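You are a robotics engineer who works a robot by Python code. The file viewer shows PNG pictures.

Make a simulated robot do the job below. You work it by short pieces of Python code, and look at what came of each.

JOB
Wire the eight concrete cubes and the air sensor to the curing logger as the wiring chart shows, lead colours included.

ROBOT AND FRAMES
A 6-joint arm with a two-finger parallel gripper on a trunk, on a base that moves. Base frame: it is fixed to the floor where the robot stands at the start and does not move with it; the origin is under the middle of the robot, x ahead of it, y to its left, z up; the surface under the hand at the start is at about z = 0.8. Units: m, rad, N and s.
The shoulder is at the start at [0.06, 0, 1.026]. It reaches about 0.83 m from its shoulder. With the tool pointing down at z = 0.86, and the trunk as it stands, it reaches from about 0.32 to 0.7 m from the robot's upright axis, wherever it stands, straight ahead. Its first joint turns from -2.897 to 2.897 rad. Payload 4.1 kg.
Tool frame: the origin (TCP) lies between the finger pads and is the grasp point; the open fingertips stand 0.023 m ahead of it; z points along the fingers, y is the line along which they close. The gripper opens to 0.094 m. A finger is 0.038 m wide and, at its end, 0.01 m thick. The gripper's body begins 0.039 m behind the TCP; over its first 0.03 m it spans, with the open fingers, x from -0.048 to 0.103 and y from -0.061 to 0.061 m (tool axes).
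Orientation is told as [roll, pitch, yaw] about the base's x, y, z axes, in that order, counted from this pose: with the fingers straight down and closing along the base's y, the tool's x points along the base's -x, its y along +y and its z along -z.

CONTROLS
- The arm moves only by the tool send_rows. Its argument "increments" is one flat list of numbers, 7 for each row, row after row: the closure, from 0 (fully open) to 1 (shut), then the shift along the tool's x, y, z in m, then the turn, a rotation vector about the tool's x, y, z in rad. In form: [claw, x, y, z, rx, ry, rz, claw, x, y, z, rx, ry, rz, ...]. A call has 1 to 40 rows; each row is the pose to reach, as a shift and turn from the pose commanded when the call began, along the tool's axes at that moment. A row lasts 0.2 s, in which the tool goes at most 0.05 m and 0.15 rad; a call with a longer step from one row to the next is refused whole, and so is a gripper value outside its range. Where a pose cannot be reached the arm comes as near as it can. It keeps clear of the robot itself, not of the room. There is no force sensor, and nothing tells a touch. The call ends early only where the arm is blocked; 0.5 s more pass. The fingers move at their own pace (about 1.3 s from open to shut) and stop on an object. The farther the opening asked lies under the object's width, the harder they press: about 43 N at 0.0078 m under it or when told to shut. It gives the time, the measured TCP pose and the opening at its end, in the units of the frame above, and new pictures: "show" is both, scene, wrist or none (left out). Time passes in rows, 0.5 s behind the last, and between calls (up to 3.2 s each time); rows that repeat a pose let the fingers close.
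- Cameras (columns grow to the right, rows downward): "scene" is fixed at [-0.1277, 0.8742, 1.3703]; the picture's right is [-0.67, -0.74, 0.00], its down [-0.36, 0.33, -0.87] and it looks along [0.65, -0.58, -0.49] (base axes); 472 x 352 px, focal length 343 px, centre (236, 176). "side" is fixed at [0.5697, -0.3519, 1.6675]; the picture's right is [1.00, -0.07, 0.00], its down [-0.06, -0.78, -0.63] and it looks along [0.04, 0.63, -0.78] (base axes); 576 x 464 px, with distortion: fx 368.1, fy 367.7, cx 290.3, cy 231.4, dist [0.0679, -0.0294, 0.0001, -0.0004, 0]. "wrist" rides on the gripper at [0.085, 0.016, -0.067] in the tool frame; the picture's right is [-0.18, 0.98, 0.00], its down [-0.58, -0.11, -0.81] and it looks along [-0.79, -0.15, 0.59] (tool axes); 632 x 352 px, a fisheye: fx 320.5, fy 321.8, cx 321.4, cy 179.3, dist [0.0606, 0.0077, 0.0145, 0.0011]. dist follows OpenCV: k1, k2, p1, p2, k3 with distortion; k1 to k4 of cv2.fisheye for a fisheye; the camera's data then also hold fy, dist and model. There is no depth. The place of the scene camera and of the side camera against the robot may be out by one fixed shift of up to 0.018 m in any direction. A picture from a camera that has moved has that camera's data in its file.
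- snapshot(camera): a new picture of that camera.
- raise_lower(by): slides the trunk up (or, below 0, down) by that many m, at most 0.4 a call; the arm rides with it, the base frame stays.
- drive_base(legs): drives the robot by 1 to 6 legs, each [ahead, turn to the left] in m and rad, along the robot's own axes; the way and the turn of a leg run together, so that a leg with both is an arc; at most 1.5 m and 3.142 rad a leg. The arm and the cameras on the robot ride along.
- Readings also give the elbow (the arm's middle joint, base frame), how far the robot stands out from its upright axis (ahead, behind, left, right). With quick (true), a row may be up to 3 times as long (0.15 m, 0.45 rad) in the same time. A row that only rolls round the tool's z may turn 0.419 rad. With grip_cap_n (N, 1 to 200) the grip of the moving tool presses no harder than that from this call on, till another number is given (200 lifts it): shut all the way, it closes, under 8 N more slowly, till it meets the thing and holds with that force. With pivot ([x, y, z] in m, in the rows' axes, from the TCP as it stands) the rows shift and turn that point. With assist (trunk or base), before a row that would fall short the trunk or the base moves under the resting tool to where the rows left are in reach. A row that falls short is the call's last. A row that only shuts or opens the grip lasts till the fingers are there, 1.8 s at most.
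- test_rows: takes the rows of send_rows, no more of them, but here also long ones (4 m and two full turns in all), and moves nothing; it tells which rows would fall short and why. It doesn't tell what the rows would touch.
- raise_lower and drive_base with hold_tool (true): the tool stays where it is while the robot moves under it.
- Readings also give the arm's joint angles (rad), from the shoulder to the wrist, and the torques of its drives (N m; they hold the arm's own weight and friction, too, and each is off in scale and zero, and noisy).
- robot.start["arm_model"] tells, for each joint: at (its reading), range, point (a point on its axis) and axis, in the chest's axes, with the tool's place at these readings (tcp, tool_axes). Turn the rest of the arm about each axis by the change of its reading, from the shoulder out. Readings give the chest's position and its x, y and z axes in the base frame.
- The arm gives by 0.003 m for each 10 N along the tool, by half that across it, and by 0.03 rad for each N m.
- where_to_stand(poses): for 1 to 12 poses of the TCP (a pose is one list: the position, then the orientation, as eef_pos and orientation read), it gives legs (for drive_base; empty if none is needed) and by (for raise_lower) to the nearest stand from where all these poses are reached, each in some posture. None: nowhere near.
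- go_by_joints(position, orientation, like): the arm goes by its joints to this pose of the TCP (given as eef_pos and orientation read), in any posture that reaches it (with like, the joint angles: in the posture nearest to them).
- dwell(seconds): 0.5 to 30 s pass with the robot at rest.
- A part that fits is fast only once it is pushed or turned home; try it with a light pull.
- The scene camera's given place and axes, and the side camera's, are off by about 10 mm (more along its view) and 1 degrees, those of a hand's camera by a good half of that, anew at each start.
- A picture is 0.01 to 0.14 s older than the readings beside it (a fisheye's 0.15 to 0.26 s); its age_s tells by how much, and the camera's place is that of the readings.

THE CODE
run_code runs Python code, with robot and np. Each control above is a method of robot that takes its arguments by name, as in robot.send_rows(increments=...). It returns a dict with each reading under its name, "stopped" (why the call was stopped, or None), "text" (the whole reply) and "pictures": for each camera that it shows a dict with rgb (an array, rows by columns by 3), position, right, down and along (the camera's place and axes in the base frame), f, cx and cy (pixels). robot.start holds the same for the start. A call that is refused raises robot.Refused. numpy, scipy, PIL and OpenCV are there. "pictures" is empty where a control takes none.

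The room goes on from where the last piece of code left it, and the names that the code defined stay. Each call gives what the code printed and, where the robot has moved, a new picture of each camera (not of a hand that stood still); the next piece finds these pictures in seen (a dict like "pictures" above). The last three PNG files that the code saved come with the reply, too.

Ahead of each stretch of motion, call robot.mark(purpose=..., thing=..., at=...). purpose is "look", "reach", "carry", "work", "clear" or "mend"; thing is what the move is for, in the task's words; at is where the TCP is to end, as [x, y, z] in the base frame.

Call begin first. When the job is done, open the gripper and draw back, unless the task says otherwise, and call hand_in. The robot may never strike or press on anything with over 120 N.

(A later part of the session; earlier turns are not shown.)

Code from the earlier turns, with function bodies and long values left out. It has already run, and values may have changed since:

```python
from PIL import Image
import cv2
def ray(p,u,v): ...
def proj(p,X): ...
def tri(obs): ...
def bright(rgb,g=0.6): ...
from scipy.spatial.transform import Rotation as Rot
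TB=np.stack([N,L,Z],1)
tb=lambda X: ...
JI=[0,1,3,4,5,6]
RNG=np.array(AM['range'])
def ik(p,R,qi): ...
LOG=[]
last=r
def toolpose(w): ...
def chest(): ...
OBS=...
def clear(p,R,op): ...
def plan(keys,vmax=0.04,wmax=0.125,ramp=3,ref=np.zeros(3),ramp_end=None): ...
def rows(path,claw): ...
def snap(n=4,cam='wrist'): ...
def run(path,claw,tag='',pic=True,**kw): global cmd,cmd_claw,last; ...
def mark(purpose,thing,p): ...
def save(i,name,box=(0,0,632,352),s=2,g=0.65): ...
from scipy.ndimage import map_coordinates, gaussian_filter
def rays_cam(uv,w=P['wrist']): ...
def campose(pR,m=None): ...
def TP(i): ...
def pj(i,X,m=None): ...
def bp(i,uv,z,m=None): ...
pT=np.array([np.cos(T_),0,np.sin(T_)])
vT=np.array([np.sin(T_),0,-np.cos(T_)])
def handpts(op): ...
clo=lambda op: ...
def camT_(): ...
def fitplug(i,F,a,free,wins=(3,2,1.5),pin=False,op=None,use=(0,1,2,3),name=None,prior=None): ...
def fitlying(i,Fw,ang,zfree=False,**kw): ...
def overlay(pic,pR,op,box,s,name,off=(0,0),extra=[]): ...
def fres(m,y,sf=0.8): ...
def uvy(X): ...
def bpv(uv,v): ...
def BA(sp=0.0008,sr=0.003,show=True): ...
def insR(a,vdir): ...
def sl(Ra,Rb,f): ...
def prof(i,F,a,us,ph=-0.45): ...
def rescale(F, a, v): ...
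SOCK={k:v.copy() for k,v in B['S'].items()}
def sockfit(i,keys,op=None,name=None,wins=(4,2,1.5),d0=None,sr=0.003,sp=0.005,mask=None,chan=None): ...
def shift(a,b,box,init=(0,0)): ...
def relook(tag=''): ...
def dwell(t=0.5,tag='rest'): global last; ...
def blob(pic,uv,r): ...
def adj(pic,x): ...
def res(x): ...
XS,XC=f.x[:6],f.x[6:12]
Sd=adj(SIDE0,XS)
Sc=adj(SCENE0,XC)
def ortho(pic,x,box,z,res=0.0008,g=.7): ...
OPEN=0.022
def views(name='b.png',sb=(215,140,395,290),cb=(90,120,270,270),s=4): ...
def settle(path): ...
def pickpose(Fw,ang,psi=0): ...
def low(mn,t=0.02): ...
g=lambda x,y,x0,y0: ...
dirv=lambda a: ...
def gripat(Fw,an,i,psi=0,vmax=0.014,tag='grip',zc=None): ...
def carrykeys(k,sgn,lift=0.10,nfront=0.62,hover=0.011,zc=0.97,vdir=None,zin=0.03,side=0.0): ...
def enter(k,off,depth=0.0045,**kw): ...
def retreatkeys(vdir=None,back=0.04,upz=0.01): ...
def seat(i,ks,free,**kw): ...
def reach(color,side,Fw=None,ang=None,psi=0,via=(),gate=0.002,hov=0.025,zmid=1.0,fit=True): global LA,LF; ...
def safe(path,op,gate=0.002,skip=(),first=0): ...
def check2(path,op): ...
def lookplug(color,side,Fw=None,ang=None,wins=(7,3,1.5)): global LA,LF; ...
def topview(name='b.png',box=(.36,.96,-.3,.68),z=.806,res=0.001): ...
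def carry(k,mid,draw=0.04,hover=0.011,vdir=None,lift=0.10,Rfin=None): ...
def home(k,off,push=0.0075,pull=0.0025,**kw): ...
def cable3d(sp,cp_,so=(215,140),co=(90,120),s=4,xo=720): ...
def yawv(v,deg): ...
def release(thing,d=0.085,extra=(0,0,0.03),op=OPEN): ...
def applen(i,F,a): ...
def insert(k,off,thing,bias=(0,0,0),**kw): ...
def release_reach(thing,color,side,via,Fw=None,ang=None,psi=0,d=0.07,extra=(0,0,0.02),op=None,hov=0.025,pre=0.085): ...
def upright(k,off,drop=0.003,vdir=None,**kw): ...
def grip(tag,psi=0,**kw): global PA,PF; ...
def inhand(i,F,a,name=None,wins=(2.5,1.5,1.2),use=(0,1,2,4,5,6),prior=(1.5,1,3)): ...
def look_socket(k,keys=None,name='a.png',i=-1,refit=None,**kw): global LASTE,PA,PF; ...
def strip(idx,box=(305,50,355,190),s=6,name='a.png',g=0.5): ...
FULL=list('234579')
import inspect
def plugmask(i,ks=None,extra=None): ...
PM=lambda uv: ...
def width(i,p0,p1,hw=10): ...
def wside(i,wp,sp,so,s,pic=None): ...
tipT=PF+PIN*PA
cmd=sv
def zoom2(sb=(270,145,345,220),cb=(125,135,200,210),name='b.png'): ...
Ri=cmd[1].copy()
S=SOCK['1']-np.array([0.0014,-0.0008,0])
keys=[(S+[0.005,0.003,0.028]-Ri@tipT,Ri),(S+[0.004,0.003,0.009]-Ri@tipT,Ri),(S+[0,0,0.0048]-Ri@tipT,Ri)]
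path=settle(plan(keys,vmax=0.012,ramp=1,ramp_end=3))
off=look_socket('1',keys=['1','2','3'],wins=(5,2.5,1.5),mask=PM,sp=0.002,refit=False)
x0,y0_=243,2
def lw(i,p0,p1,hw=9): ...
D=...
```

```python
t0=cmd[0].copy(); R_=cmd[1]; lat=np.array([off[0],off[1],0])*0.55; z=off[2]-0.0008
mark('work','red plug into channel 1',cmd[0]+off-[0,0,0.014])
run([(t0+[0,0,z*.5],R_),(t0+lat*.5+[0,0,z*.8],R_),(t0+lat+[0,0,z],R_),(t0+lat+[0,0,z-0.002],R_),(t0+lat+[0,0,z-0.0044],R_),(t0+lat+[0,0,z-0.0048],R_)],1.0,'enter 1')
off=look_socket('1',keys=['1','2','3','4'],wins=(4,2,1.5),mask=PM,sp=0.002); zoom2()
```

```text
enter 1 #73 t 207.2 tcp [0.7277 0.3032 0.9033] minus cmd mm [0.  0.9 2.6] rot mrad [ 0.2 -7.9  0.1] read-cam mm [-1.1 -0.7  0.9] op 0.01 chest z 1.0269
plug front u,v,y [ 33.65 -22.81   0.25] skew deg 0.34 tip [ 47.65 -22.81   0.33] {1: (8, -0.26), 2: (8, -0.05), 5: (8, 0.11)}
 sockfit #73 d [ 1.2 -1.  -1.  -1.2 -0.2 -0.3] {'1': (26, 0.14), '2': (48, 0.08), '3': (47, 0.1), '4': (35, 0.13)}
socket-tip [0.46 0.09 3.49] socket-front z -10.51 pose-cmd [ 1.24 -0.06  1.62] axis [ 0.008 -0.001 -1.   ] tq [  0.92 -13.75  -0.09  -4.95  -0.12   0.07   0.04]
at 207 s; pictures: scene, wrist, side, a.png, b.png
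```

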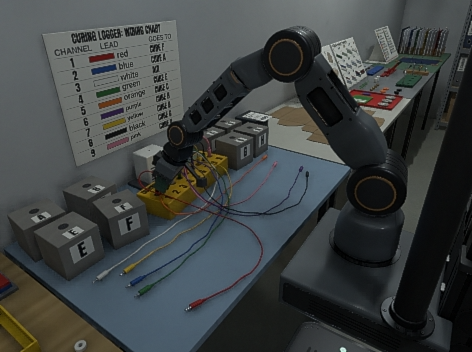

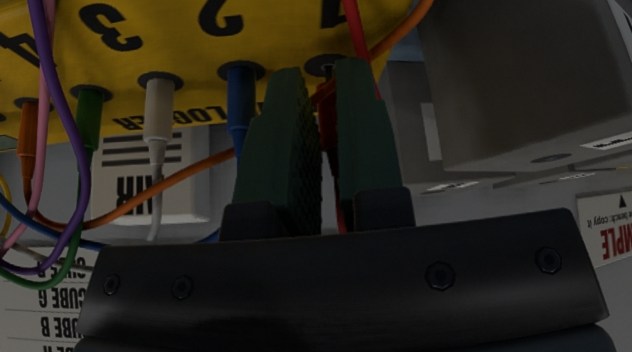

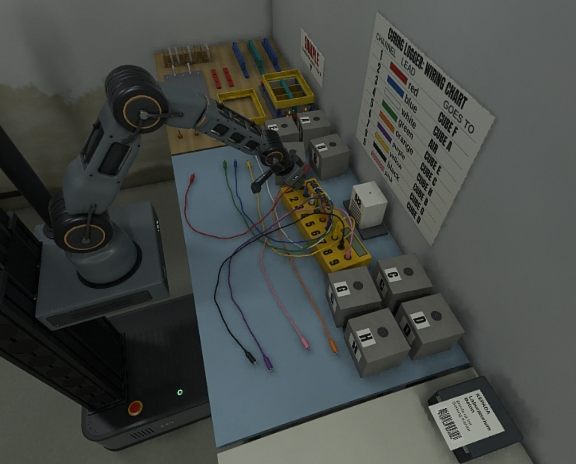

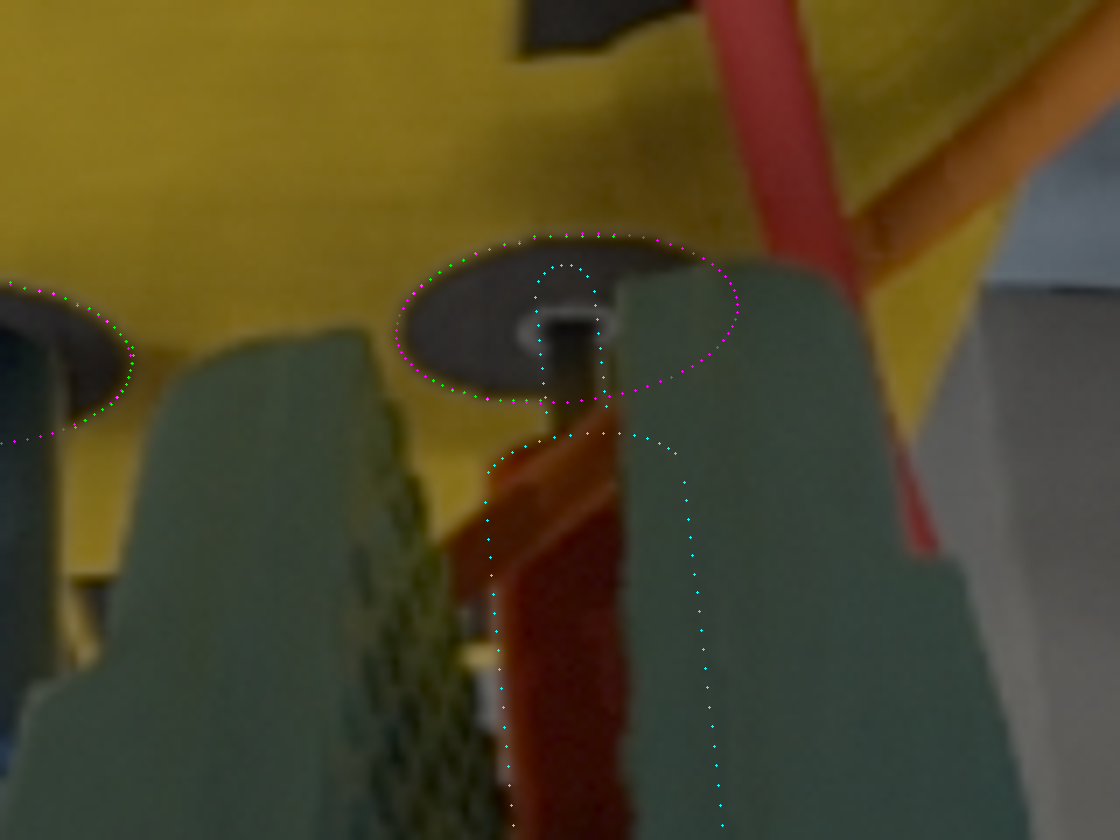

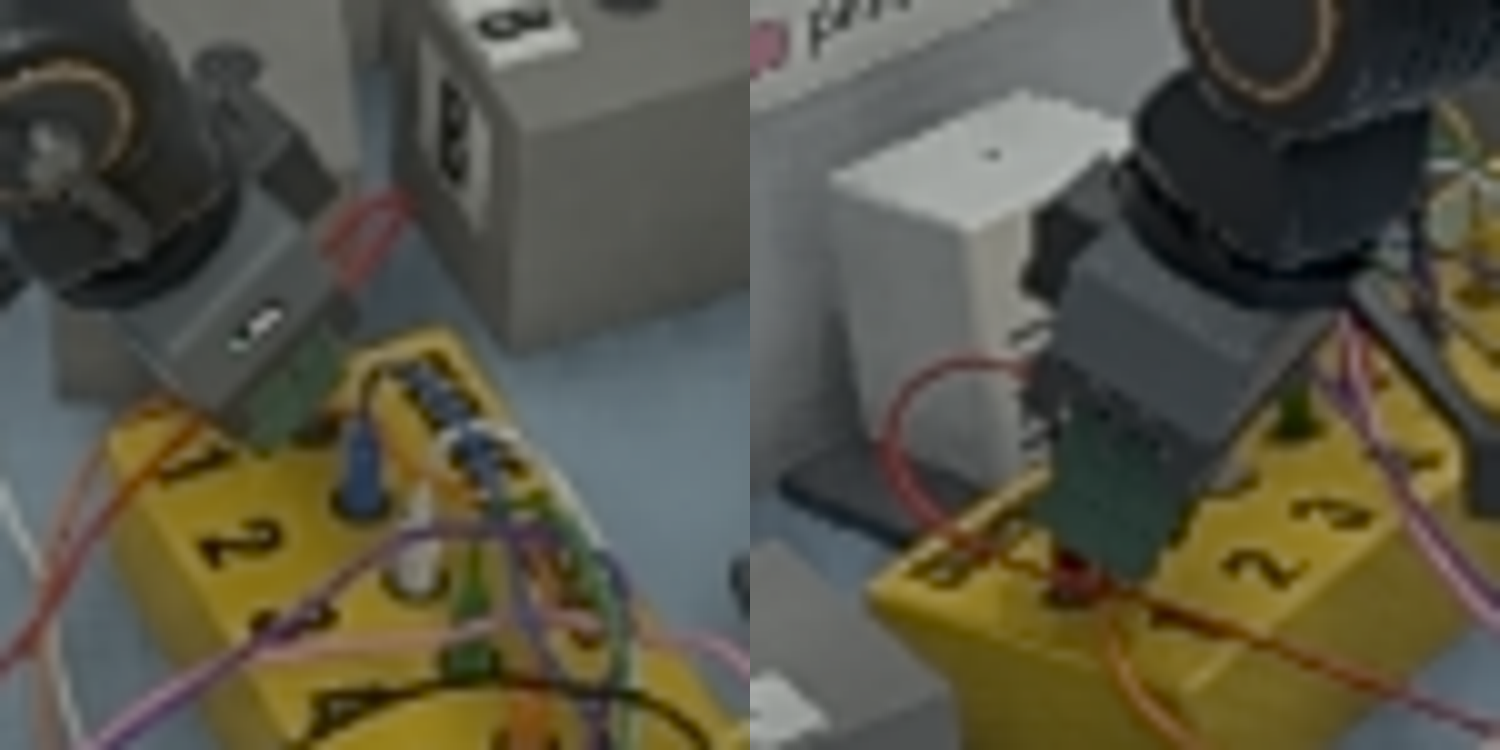

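```python
off=home('1',off,keys=['1','2','3','4'],wins=(4,2,1.5),mask=PM,sp=0.002); save(-1,'b.png',(150,0,582,230),3.4)
```

```text
home+pull 1 #74 t 209.1 tcp [0.7281 0.3025 0.8931] minus cmd mm [ 0.2  0.1 -1.2] rot mrad [ 1.7 -2.7  0.8] read-cam mm [ 0.1 -1.5  1.3] op 0.01 chest z 1.0265
plug front u,v,y [ 33.59 -22.81  -0.08] skew deg -1.73 tip [ 47.58 -22.81  -0.5 ] {1: (6, -0.23), 2: (7, -0.01), 4: (2, -0.65), 6: (1, -0.02)}
 sockfit #74 d [ 0.9 -0.4 -0.7  0.  -4.1  1.5] {'1': (5, 0.13), '2': (37, 0.12), '3': (39, 0.08), '4': (34, 0.12)}
socket-tip [ 0.45  0.06 13.42] socket-front z -0.58 pose-cmd [ 1.1  -0.26 -1.91] axis [ 0.007  0.002 -1.   ] tq [  2.03 -15.77  -0.17  -6.84  -0.17  -0.37   0.01]
at 209 s; pictures: scene, wrist, side, a.png, b.png
```

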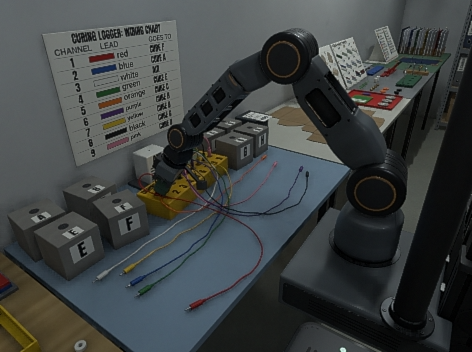

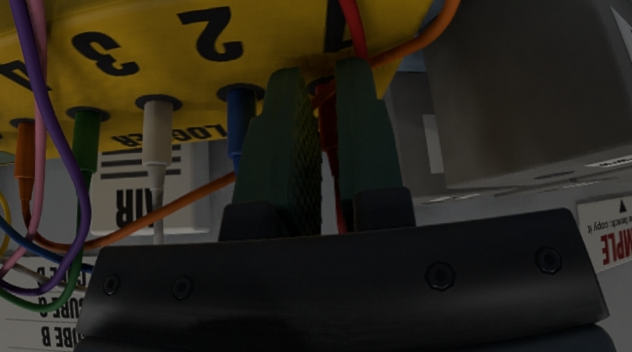

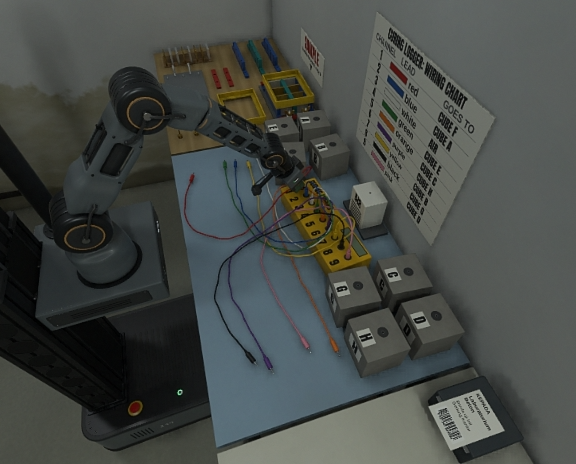

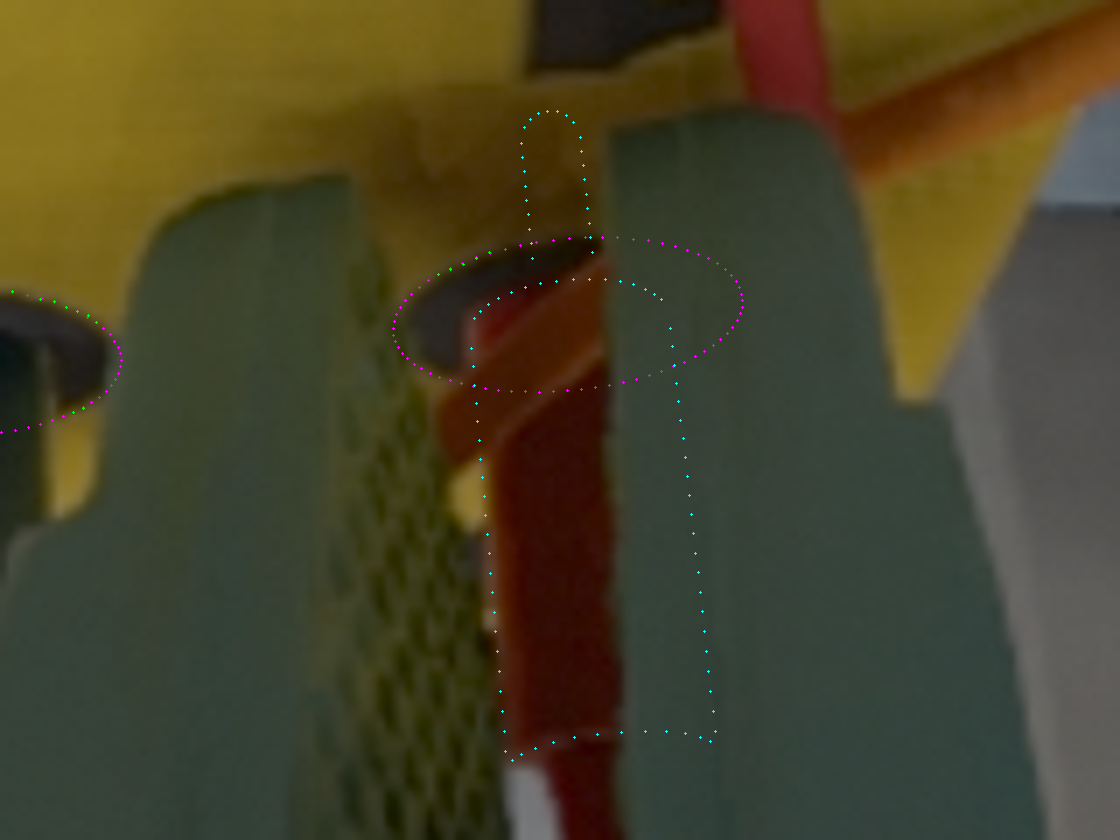

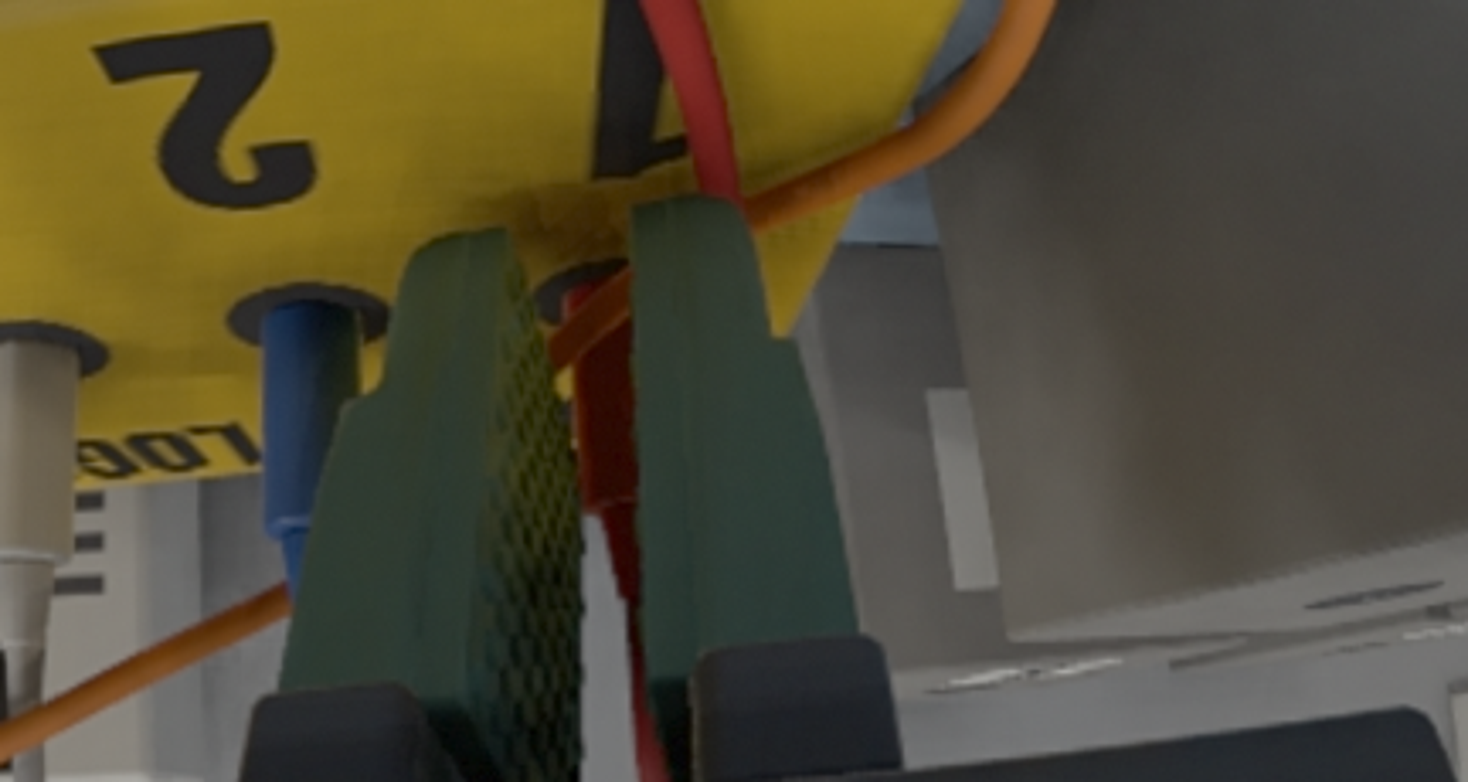

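```python
FULL.append('1')
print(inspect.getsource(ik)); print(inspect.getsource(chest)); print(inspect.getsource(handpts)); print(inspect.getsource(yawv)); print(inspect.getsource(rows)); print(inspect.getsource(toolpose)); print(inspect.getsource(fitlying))
print(chest(), last['text'])
a,b=topview()
```

```text
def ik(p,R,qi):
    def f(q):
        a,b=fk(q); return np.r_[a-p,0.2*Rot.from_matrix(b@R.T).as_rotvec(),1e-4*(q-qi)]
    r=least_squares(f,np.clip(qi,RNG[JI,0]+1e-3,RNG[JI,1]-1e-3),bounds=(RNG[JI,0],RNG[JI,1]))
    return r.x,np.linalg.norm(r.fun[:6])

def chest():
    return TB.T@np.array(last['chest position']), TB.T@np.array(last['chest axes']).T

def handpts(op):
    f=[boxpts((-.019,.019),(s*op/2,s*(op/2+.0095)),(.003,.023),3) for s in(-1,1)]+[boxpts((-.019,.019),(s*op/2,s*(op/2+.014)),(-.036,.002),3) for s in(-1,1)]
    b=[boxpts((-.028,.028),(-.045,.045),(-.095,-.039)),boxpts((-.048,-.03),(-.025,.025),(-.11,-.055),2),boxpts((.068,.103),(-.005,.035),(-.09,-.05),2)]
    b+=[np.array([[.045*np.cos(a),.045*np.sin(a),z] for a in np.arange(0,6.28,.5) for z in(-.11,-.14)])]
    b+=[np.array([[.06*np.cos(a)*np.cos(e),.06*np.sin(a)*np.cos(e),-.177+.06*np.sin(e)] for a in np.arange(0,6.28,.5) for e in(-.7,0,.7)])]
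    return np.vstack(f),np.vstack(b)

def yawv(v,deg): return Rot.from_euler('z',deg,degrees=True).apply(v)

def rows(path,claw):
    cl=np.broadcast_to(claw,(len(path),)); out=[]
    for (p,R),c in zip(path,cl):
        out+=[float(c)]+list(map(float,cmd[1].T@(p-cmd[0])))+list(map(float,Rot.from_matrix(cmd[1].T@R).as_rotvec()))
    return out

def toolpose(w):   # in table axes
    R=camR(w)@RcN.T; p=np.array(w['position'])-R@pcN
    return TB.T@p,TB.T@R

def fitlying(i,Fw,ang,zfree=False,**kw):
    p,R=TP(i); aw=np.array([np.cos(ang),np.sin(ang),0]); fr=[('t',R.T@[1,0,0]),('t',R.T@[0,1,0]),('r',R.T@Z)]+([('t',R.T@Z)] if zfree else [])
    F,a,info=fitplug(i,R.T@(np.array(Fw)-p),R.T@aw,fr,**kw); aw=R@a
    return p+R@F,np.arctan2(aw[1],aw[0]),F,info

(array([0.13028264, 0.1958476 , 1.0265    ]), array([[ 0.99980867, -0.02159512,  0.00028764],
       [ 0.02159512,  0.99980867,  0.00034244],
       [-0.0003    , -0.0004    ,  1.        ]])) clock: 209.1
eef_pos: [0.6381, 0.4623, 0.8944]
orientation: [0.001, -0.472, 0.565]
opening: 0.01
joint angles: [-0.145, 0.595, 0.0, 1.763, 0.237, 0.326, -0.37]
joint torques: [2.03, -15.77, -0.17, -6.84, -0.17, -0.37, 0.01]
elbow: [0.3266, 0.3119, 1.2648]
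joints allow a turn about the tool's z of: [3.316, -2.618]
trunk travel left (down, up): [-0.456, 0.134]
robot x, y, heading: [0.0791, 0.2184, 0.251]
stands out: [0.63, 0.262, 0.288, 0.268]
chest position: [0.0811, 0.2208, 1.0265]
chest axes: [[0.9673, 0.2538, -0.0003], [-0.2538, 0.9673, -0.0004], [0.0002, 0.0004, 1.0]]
at 209 s; pictures: b.png
```

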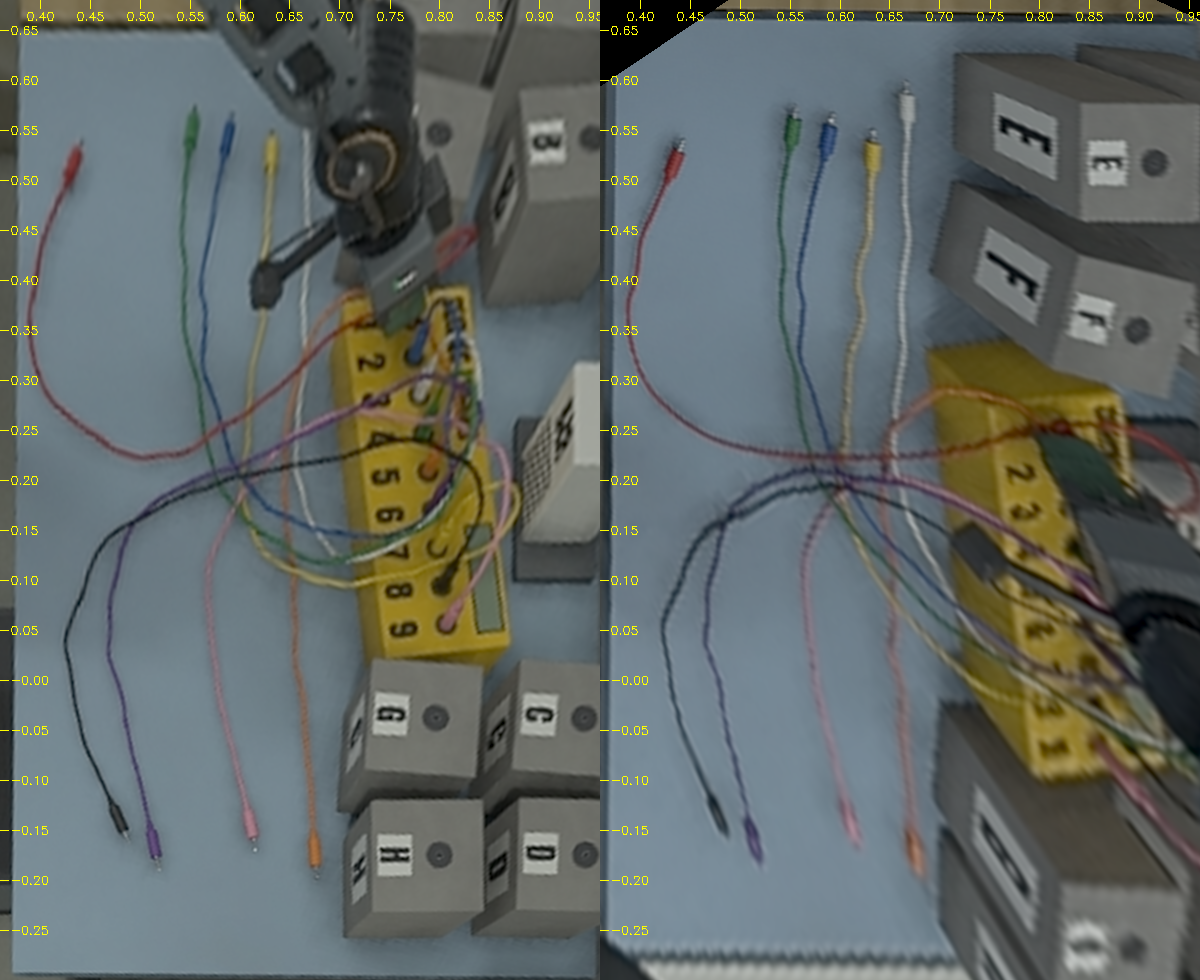

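```python
PF0=0.0334*pT-0.0225*vT
def iks(p,R,dn,dz,dl=0):
    cp,cR=chest(); cp=cp+cR[:,0]*dn+[0,dl,dz]; pl=cR.T@(p-cp); best=None
    for q4 in (0.8,-0.8,0.1):
        q0=np.array([np.arctan2(pl[1],pl[0]-.06),.6,1.5,q4,.6,-q4*1.5]); q,e=ik(pl,cR.T@R,q0)
        if best is None or (e<1e-4 and (best[1]>1e-4 or q[4]>best[0][4]+1e-3)) or (best[1]>1e-4 and e<best[1]): best=(q,e)
    return best
def dv(deg): return np.array([np.cos(np.radians(deg)),np.sin(np.radians(deg)),0])
print(RNG[JI].round(2).tolist())
for dn,dz in [(0,0),(0.10,0.09)]:
    print('stand',dn,dz)
    for k,fs in [('air',(-40,0,40)),('B',(-10,10,30)),('A',(-10,10,30)),('C',(10,-10,-30)),('D',(10,-10,-30)),('E',(0,20)),('F',(0,20)),('G',(0,-20)),('H',(0,-20))]:
        s=k
        for f in fs:
            Ri=insR(pT,-dv(f)); q,e=iks(SOCK[k]-Ri@PF0+[0,0,.03],Ri,dn,dz); s+='  | far %d e%.3f q3 %.2f q5 %.2f'%(f,e,q[2],q[4])
        print(s)
    for nm,Fw,an in [('white',(.665,.588),80),('yel',(.633,.54),86),('blue',(.59,.56),78),('green',(.553,.568),85),('red',(.44,.53),68),('orange',(.675,-.19),-67),('pink',(.613,-.16),-75),('purple',(.516,-.178),-75),('black',(.484,-.15),-63)]:
        p,R=pickpose(Fw,np.radians(an)); q,e=iks(p,R,dn,dz); print(nm,'e%.3f'%e,q.round(2))
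```

```text
[[-2.86, 2.86], [-1.47, 2.06], [0.03, 2.57], [-2.86, 2.86], [-2.01, 2.01], [-3.0, 3.0]]
stand 0 0
air  | far -40 e0.001 q3 0.22 q5 1.28  | far 0 e0.000 q3 0.76 q5 0.90  | far 40 e0.004 q3 0.22 q5 1.29
B  | far -10 e0.009 q3 0.22 q5 1.18  | far 10 e0.000 q3 0.35 q5 1.08  | far 30 e0.000 q3 0.27 q5 1.13
A  | far -10 e0.061 q3 0.22 q5 1.05  | far 10 e0.047 q3 0.22 q5 1.00  | far 30 e0.042 q3 0.22 q5 0.98
C  | far 10 e0.019 q3 0.22 q5 1.16  | far -10 e0.008 q3 0.22 q5 1.12  | far -30 e0.007 q3 0.22 q5 1.12
D  | far 10 e0.068 q3 0.22 q5 1.03  | far -10 e0.053 q3 0.22 q5 0.98  | far -30 e0.048 q3 0.22 q5 0.96
E  | far 0 e0.000 q3 0.84 q5 0.97  | far 20 e0.000 q3 0.98 q5 0.80
F  | far 0 e0.000 q3 1.44 q5 0.66  | far 20 e0.000 q3 1.49 q5 0.57
G  | far 0 e0.000 q3 1.35 q5 0.72  | far -20 e0.000 q3 1.41 q5 0.60
H  | far 0 e0.000 q3 0.79 q5 1.00  | far -20 e0.000 q3 0.95 q5 0.82
white e0.000 [-0.41  0.96  1.62  1.82  0.86  0.62]
yel e0.000 [-0.32  0.9   1.76  1.7   0.97  0.54]
blue e0.000 [-0.44  0.82  1.98  2.05  0.91  0.35]
green e0.000 [-0.46  0.8   2.02  1.97  0.95  0.34]
red e0.000 [-0.7   0.67  2.53  2.69  1.16 -0.03]
orange e0.000 [ 0.5   0.91  1.73 -2.17  0.76 -0.46]
pink e0.000 [ 0.46  0.83  1.94 -2.06  0.89 -0.37]
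purple e0.000 [ 0.63  0.74  2.21 -2.36  0.96 -0.15]
black e0.000 [ 0.73  0.69  2.42 -2.74  1.07 -0.01]
stand 0.1 0.09
air  | far -40 e0.000 q3 1.38 q5 0.66  | far 0 e0.000 q3 1.52 q5 0.40  | far 40 e0.000 q3 1.35 q5 0.70
B  | far -10 e0.000 q3 1.27 q5 0.63  | far 10 e0.000 q3 1.36 q5 0.48  | far 30 e0.000 q3 1.36 q5 0.47
A  | far -10 e0.000 q3 0.55 q5 1.02  | far 10 e0.000 q3 0.84 q5 0.77  | far 30 e0.000 q3 0.92 q5 0.66
C  | far 10 e0.000 q3 1.14 q5 0.72  | far -10 e0.000 q3 1.26 q5 0.54  | far -30 e0.000 q3 1.28 q5 0.50
D  | far 10 e0.003 q3 0.22 q5 1.17  | far -10 e0.000 q3 0.69 q5 0.84  | far -30 e0.000 q3 0.81 q5 0.72
E  | far 0 e0.000 q3 1.43 q5 0.63  | far 20 e0.000 q3 1.53 q5 0.43
F  | far 0 e0.000 q3 1.89 q5 0.37  | far 20 e0.000 q3 1.94 q5 0.20
G  | far 0 e0.000 q3 1.79 q5 0.44  | far -20 e0.000 q3 1.85 q5 0.26
H  | far 0 e0.000 q3 1.36 q5 0.67  | far -20 e0.000 q3 1.48 q5 0.47
white e0.000 [-0.51  1.08  1.86  2.18  0.97  0.19]
yel e0.000 [-0.41  1.05  1.98  2.02  1.05  0.11]
blue e0.000 [-0.57  1.02  2.14  2.38  1.12 -0.02]
green e0.000 [-0.61  1.02  2.17  2.31  1.13 -0.04]
red e0.019 [-0.94  1.1   2.51  2.86  1.56 -0.1 ]
orange e0.000 [ 0.63  1.06  1.93 -2.53  0.97 -0.1 ]
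pink e0.000 [ 0.59  1.03  2.1  -2.4   1.09 -0.01]
purple e0.000 [ 0.85  1.02  2.29 -2.7   1.26  0.08]
black e0.022 [ 0.92  1.06  2.42 -2.86  1.43  0.05]
at 209 s; pictures: none, as the robot has not moved
```

```python
zt=cmd[1][:,2]; pw,Rw=pickpose((.665,.588),np.radians(92),-12)
keys=[(cmd[0]-0.035*zt,cmd[1]),(cmd[0]-0.07*zt+[-0.005,0,0.015],sl(cmd[1],Rw,.03)),(np.array([.66,.36,1.0]),sl(cmd[1],Rw,.3))]
path=[(cmd[0].copy(),cmd[1])]+settle(plan(keys,vmax=0.035,wmax=0.13,ramp=3,ramp_end=2)); safe(path,OPEN,first=2)
mark('clear','red plug in channel 1',path[-1][0]); run(path,clo(OPEN),'released')
OBS['p1']=(SOCK['1'][0],SOCK['1'][1],.0057,.0057,.8585+.035,0)
mark('reach','white lead, left plug',pw)
r=robot.raise_lower(by=0.09,hold_tool=True); print(r['text']); last=r
```

```text
9 {'fing-p2': 0.0146}
released #75 t 211.9 tcp [0.6581 0.3599 0.9998] minus cmd mm [-1.9 -0.1 -0.2] rot mrad [-3.1  4.5 -2.4] read-cam mm [ 0.6 -1.6  0.8] op 0.0218 chest z 1.0268
clock: 213.9
eef_pos: [0.557, 0.5019, 1.0001]
orientation: [0.226, -0.02, 0.198]
opening: 0.0218
joint angles: [-0.236, 0.565, 0.0, 1.7, 0.295, 0.81, 0.096]
joint torques: [0.62, -16.23, 0.06, -6.81, 0.16, -0.03, 0.02]
elbow: [0.311, 0.3293, 1.3594]
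trunk travel left (down, up): [-0.546, 0.044]
robot x, y, heading: [0.079, 0.2184, 0.251]
stands out: [0.58, 0.262, 0.288, 0.268]
chest position: [0.0797, 0.2211, 1.1173]
chest axes: [[0.9673, 0.2538, 0.0], [-0.2538, 0.9673, -0.0001], [0.0, 0.0001, 1.0]]
at 214 s; pictures: scene, wrist, side
```

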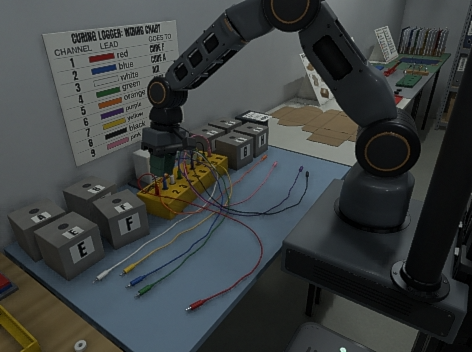

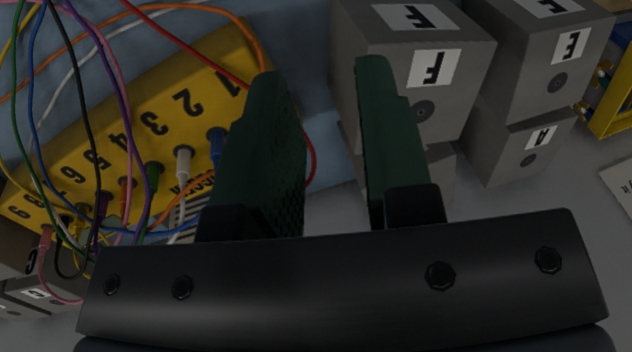

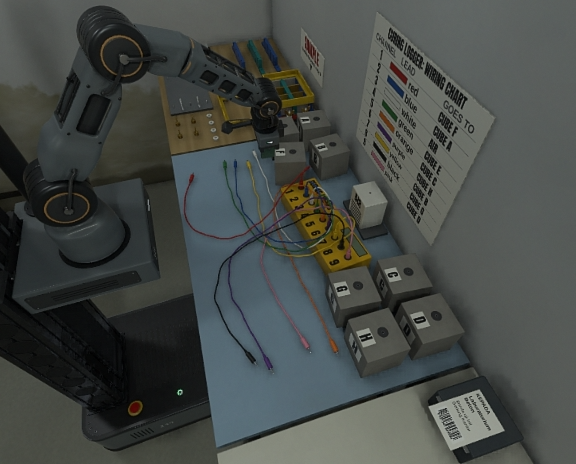

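```python
a=snap(6,'side'); b=snap(6,'scene'); A=bright(a['rgb'],.55).copy(); Bm=bright(b['rgb'],.55).copy()
s=3; A=cv2.resize(A[150:464,0:260],None,fx=s,fy=s,interpolation=cv2.INTER_CUBIC); Bm=cv2.resize(Bm[150:352,200:472],None,fx=s,fy=s,interpolation=cv2.INTER_CUBIC)
for z,col in((.80,(255,0,0)),(.86,(0,255,0)),(.92,(0,255,255))):
    X=np.array([[.30,.195+l,z] for l in np.linspace(-.14,.14,15)])
    for im,pic,xx,o in((A,a,XS,(0,150)),(Bm,b,XC,(200,150))):
        for q in proj(adj(pic,xx),X@TB.T): cv2.circle(im,tuple(((q-o+.5)*s).astype(int).tolist()),2,col,-1)
H=max(A.shape[0],Bm.shape[0]); pad=lambda m:np.vstack([m,np.zeros((H-m.shape[0],m.shape[1],3),m.dtype)])
Image.fromarray(np.hstack([pad(A),pad(Bm)])).save('b.png')
```

```text
at 214 s; pictures: b.png
```

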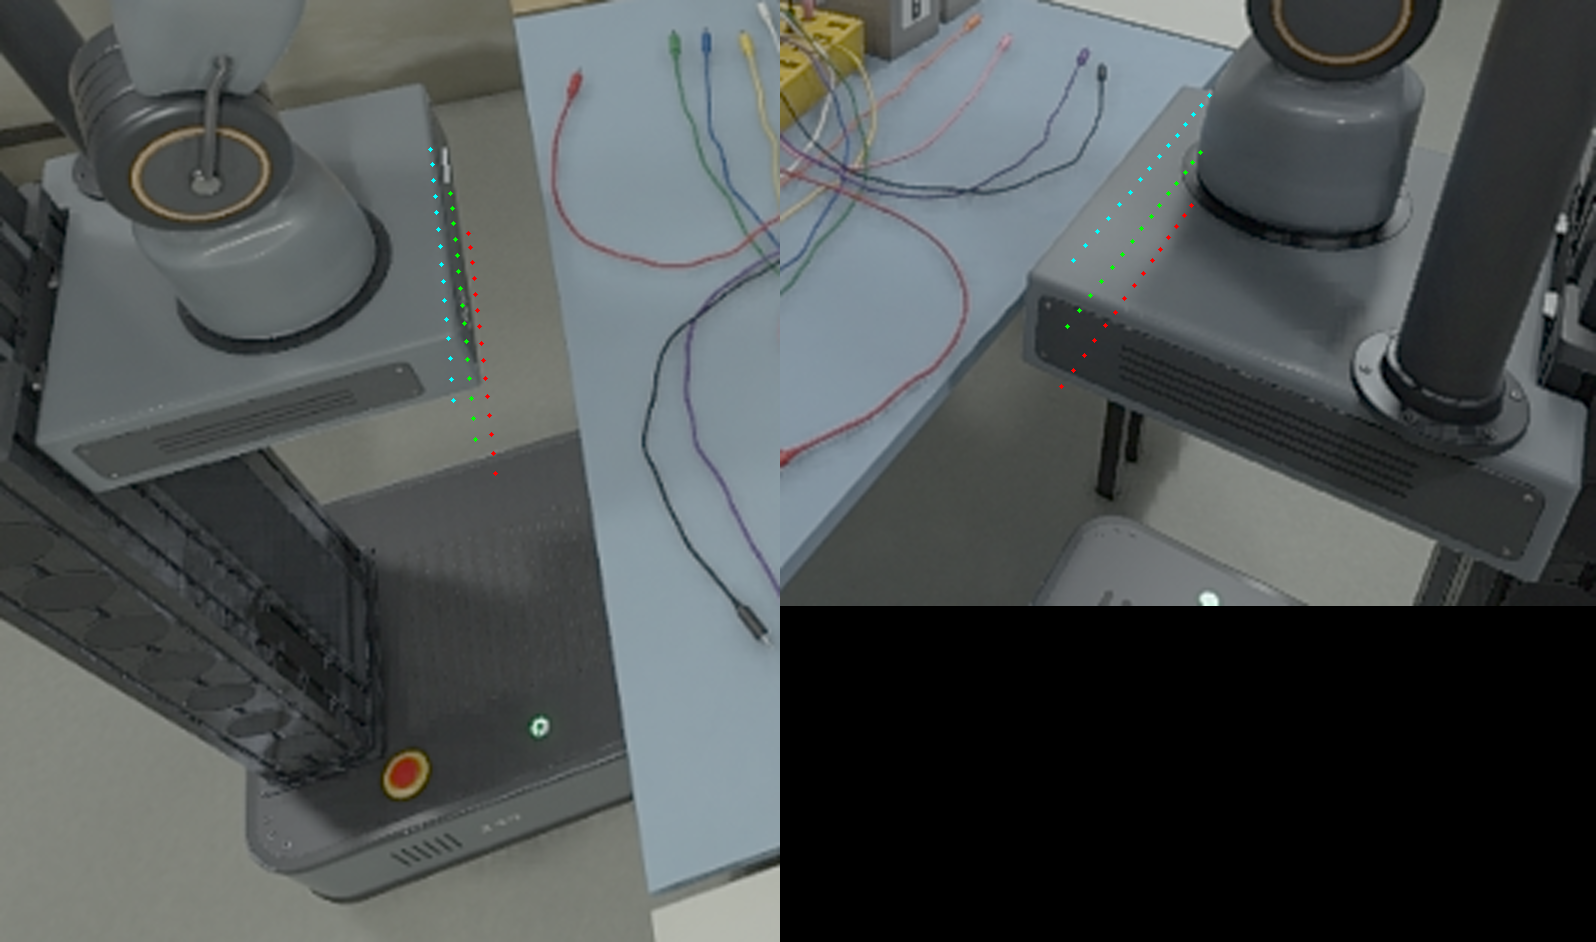

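```python
X,e=tri([(Sd,141.2,178.3),(Sc,283.3,240.3)]); Xt=tb(X); print(Xt,e)
o,d=ray(Sc,281.3,269.7); o=tb(o); d=tb(d); k=(Xt[:2]-o[:2])@d[:2]/(d[:2]@d[:2]); print(o+k*d)
X,e=tri([(Sd,151,260.5),(Sc,335,179)]); Xt=tb(X); print(Xt,e)
o,d=ray(Sd,159.5,277.5); o=tb(o); d=tb(d); k=(Xt[:2]-o[:2])@d[:2]/(d[:2]@d[:2]); print(o+k*d)
```

```text
[0.30574665 0.39196007 0.94609756] [0.0007, 0.0007]
[0.30500184 0.3916148  0.86912195]
[0.3096256  0.09891935 0.94529359] [0.0012, 0.0012]
[0.31000523 0.09902946 0.8714666 ]
at 214 s; pictures: none, as the robot has not moved
```

```python
r=robot.drive_base(legs=[[0.10,0]],hold_tool=True); print(r['text']); last=r
w=snap(6); LOG.append(dict(tag='after drive',pic=w,pos=np.array(r['eef_pos']),ori=np.array(r['orientation']),op=r['opening'],cmd=(cmd[0].copy(),cmd[1].copy()),tq=np.array(r['joint torques']),q=np.array(r['joint angles'])))
p,R=toolpose(w); print(p,cmd[0],(Rot.from_matrix(R@cmd[1].T).as_rotvec()*1e3).round(1))
for i in (75,76):
    p,R=sockfit(i,['3','2','4','5','F','E'],wins=(5,2.5,1.5),mask=plugmask(i),name='a.png'); print(p,(Rot.from_matrix(R@cmd[1].T).as_rotvec()*1e3).round(1))
```

```text
clock: 216.5
eef_pos: [0.5549, 0.5012, 1.0013]
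orientation: [0.226, -0.023, 0.195]
opening: 0.0218
joint angles: [-0.297, 0.321, 0.0, 2.096, 0.342, 0.651, 0.087]
joint torques: [0.72, -11.64, -0.14, -6.53, 0.16, -0.08, 0.0]
elbow: [0.3498, 0.3289, 1.4021]
trunk travel left (down, up): [-0.547, 0.043]
robot x, y, heading: [0.1722, 0.2455, 0.255]
stands out: [0.48, 0.255, 0.288, 0.268]
chest position: [0.1744, 0.2446, 1.1166]
chest axes: [[0.9676, 0.2525, 0.0002], [-0.2525, 0.9676, -0.0001], [-0.0002, 0.0, 1.0]]
[0.65598074 0.35950146 1.00004518] [0.66 0.36 1.  ] [-2.9  0.3 -2.8]
 sockfit #75 d [ -4.2   0.4  -2.9   1.5 -32.8 -19.5] {'3': (6, 0.64), '4': (7, 0.07), 'F': (4, 0.55), 'E': (72, 0.1)}
[0.65396692 0.36029065 0.99683537] [ -1.5 -28.2 -21.9]
 sockfit #76 d [ 3.2 -0.6 -0.4 -0.4  2.6 -0.5] {'3': (26, 0.09), '2': (25, 0.1), '4': (14, 0.19), '5': (11, 0.04), 'F': (38, 0.14), 'E': (72, 0.07)}
[0.65918012 0.35888967 0.99965825] [-3.2  2.8 -3.3]
at 217 s; pictures: scene, wrist, side, a.png
```

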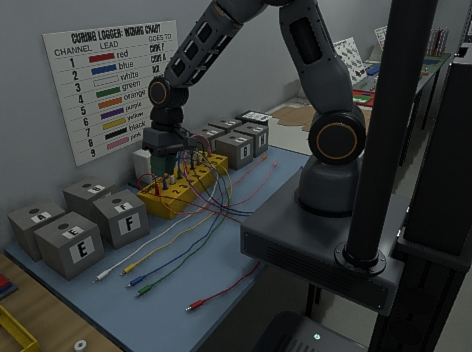

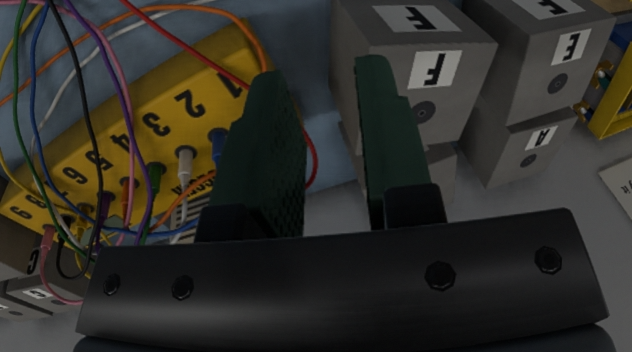

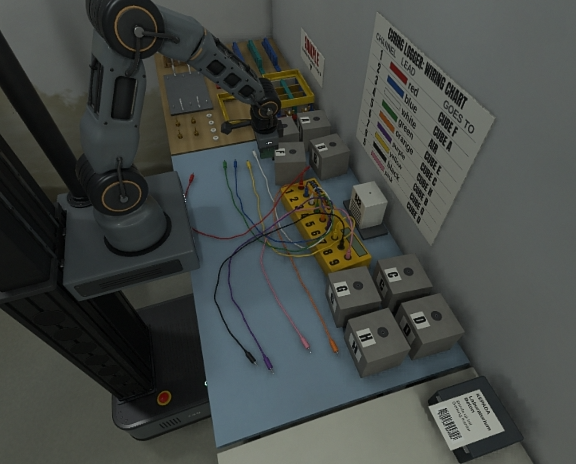

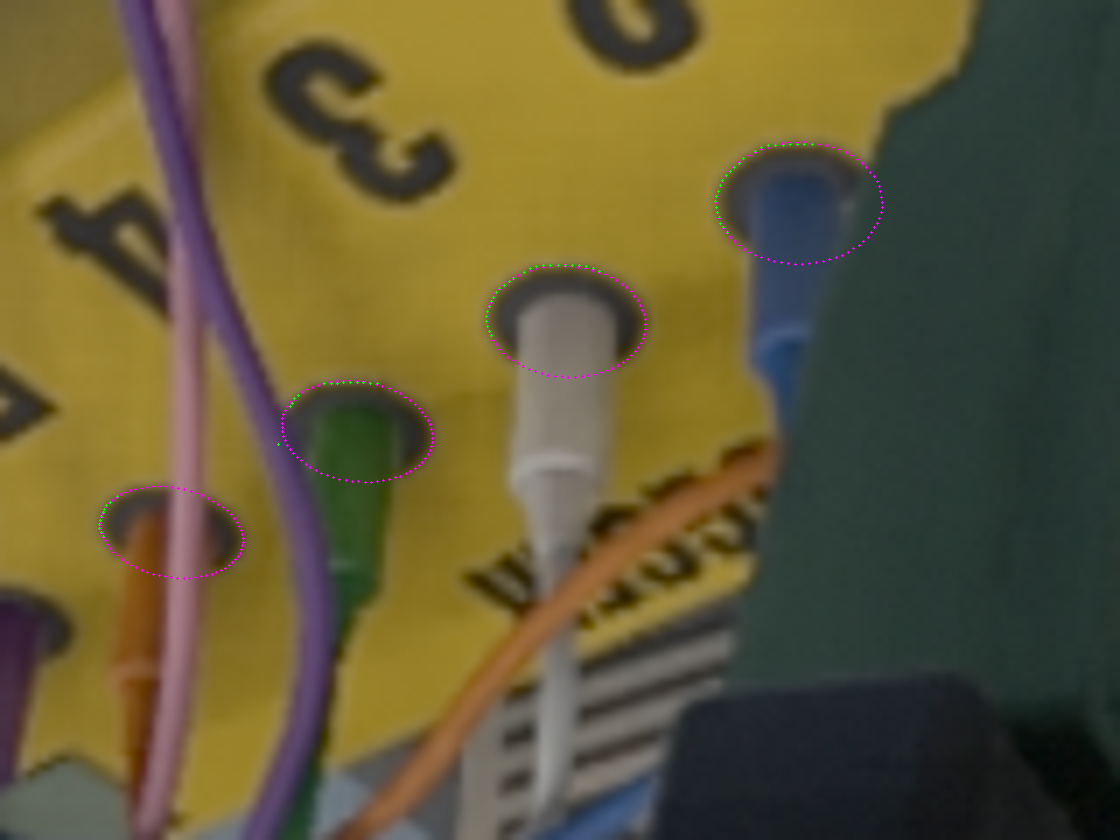

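```python
cmd[0]=np.array([.657,.3595,1.0003])
a,b=topview('b.png',box=(.5,.82,.33,.66),res=0.0005)
for psi in (0,-4,-8,-12,-16):
    p,R=pickpose((.665,.588),np.radians(91),psi); print(psi,low(clear(p,R,OPEN)))
```

```text
0 {'fing-table': 0.0017, 'body-E': 0.0059, 'body-F': -0.0103, 'body-table': 0.0113}
-4 {'fing-E': -0.0036, 'fing-table': 0.0017, 'body-E': -0.037, 'body-A': 0.0081, 'body-table': 0.0113}
-8 {'fing-table': 0.0017, 'body-table': 0.0113}
-12 {'fing-E': 0.0023, 'fing-table': 0.0017, 'body-E': -0.0173, 'body-F': -0.047, 'body-table': 0.0113}
-16 {'fing-E': 0.0136, 'fing-table': 0.0017, 'body-E': -0.0075, 'body-table': 0.0113}
at 217 s; pictures: b.png
```

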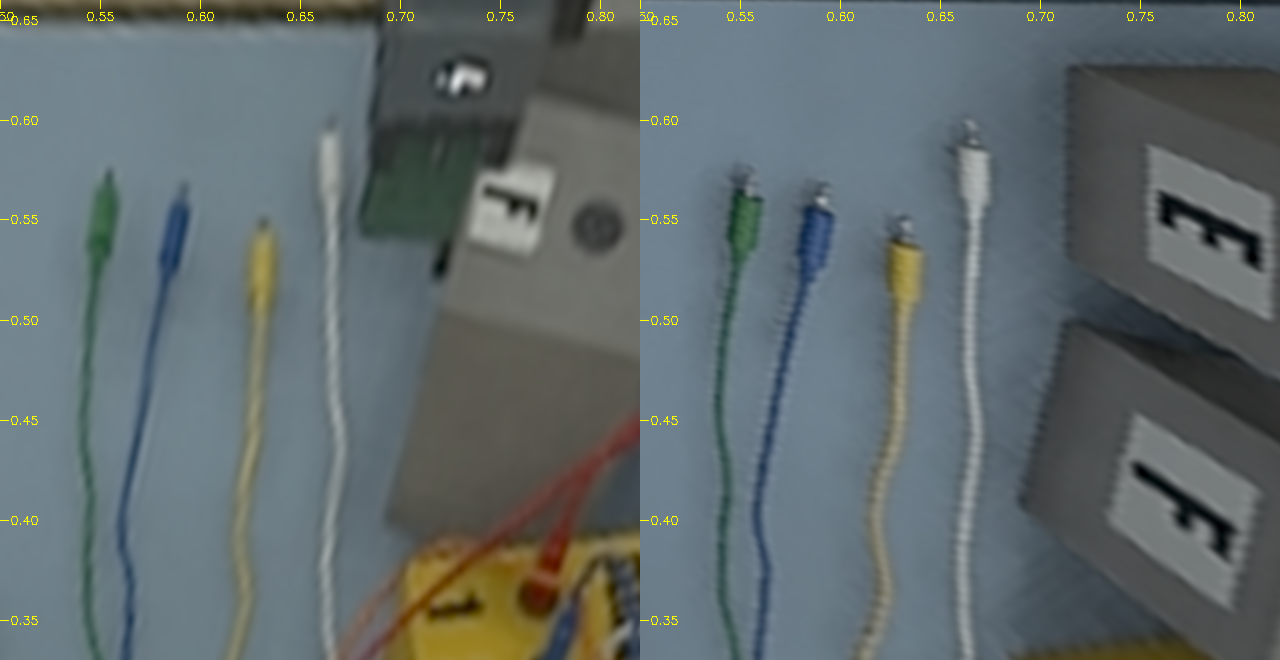

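```python
for psi in (0,-4,-8,-10,-12,-16):
    p,R=pickpose((.6655,.587),np.radians(91),np.radians(psi)); print(psi,low(clear(p,R,OPEN)))
```

```text
0 {'fing-table': 0.0017, 'body-E': 0.0055, 'body-F': -0.011, 'body-table': 0.0113}
-4 {'fing-table': 0.0017, 'body-E': 0.0079, 'body-F': -0.004, 'body-table': 0.0113}
-8 {'fing-table': 0.0017, 'body-E': 0.0105, 'body-F': 0.0047, 'body-table': 0.0113}
-10 {'fing-table': 0.0017, 'body-E': 0.0119, 'body-F': 0.0091, 'body-table': 0.0113}
-12 {'fing-table': 0.0017, 'body-E': 0.0133, 'body-F': 0.0137, 'body-table': 0.0113}
-16 {'fing-table': 0.0017, 'body-E': 0.0166, 'body-table': 0.0113}
at 217 s; pictures: none, as the robot has not moved
```

```python
Fw=(.6655,.587); an=np.radians(91); PSI=np.radians(-12)
path,pg=reach('white','L',Fw,an,PSI,via=[((.645,.47,.975),.6)]); safe(path,OPEN)
mark('reach','white lead, free plug',pg); run(path,clo(OPEN),'hover white L'); lookplug('white','L',Fw,an); a,b=views(sb=(200,90,380,240),cb=(40,150,220,300))
```

```text
20 rows; ik err 0.0000 max dq [0.03 0.1  0.05 0.15 0.03 0.04] q5 min 0.65 q end [-0.51  1.01  1.88  2.17  0.95  0.23] {'body-E': 0.0133, 'body-F': 0.0155}
hover white L #77 t 220.7 tcp [0.6631 0.5541 0.8539] minus cmd mm [-0.7 -1.1 -0.7] rot mrad [-4.1 -1.4  2.1] read-cam mm [-0.  -0.6  1.2] op 0.0218 chest z 1.1166
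plug [0.665  0.5862 0.806 ] 91.7 [[ 32.1 -47.8  -4.2]] {0: (21, -0.11), 1: (21, 0.11), 2: (15, 0.03)}
at 221 s; pictures: scene, wrist, side, a.png, b.png
```

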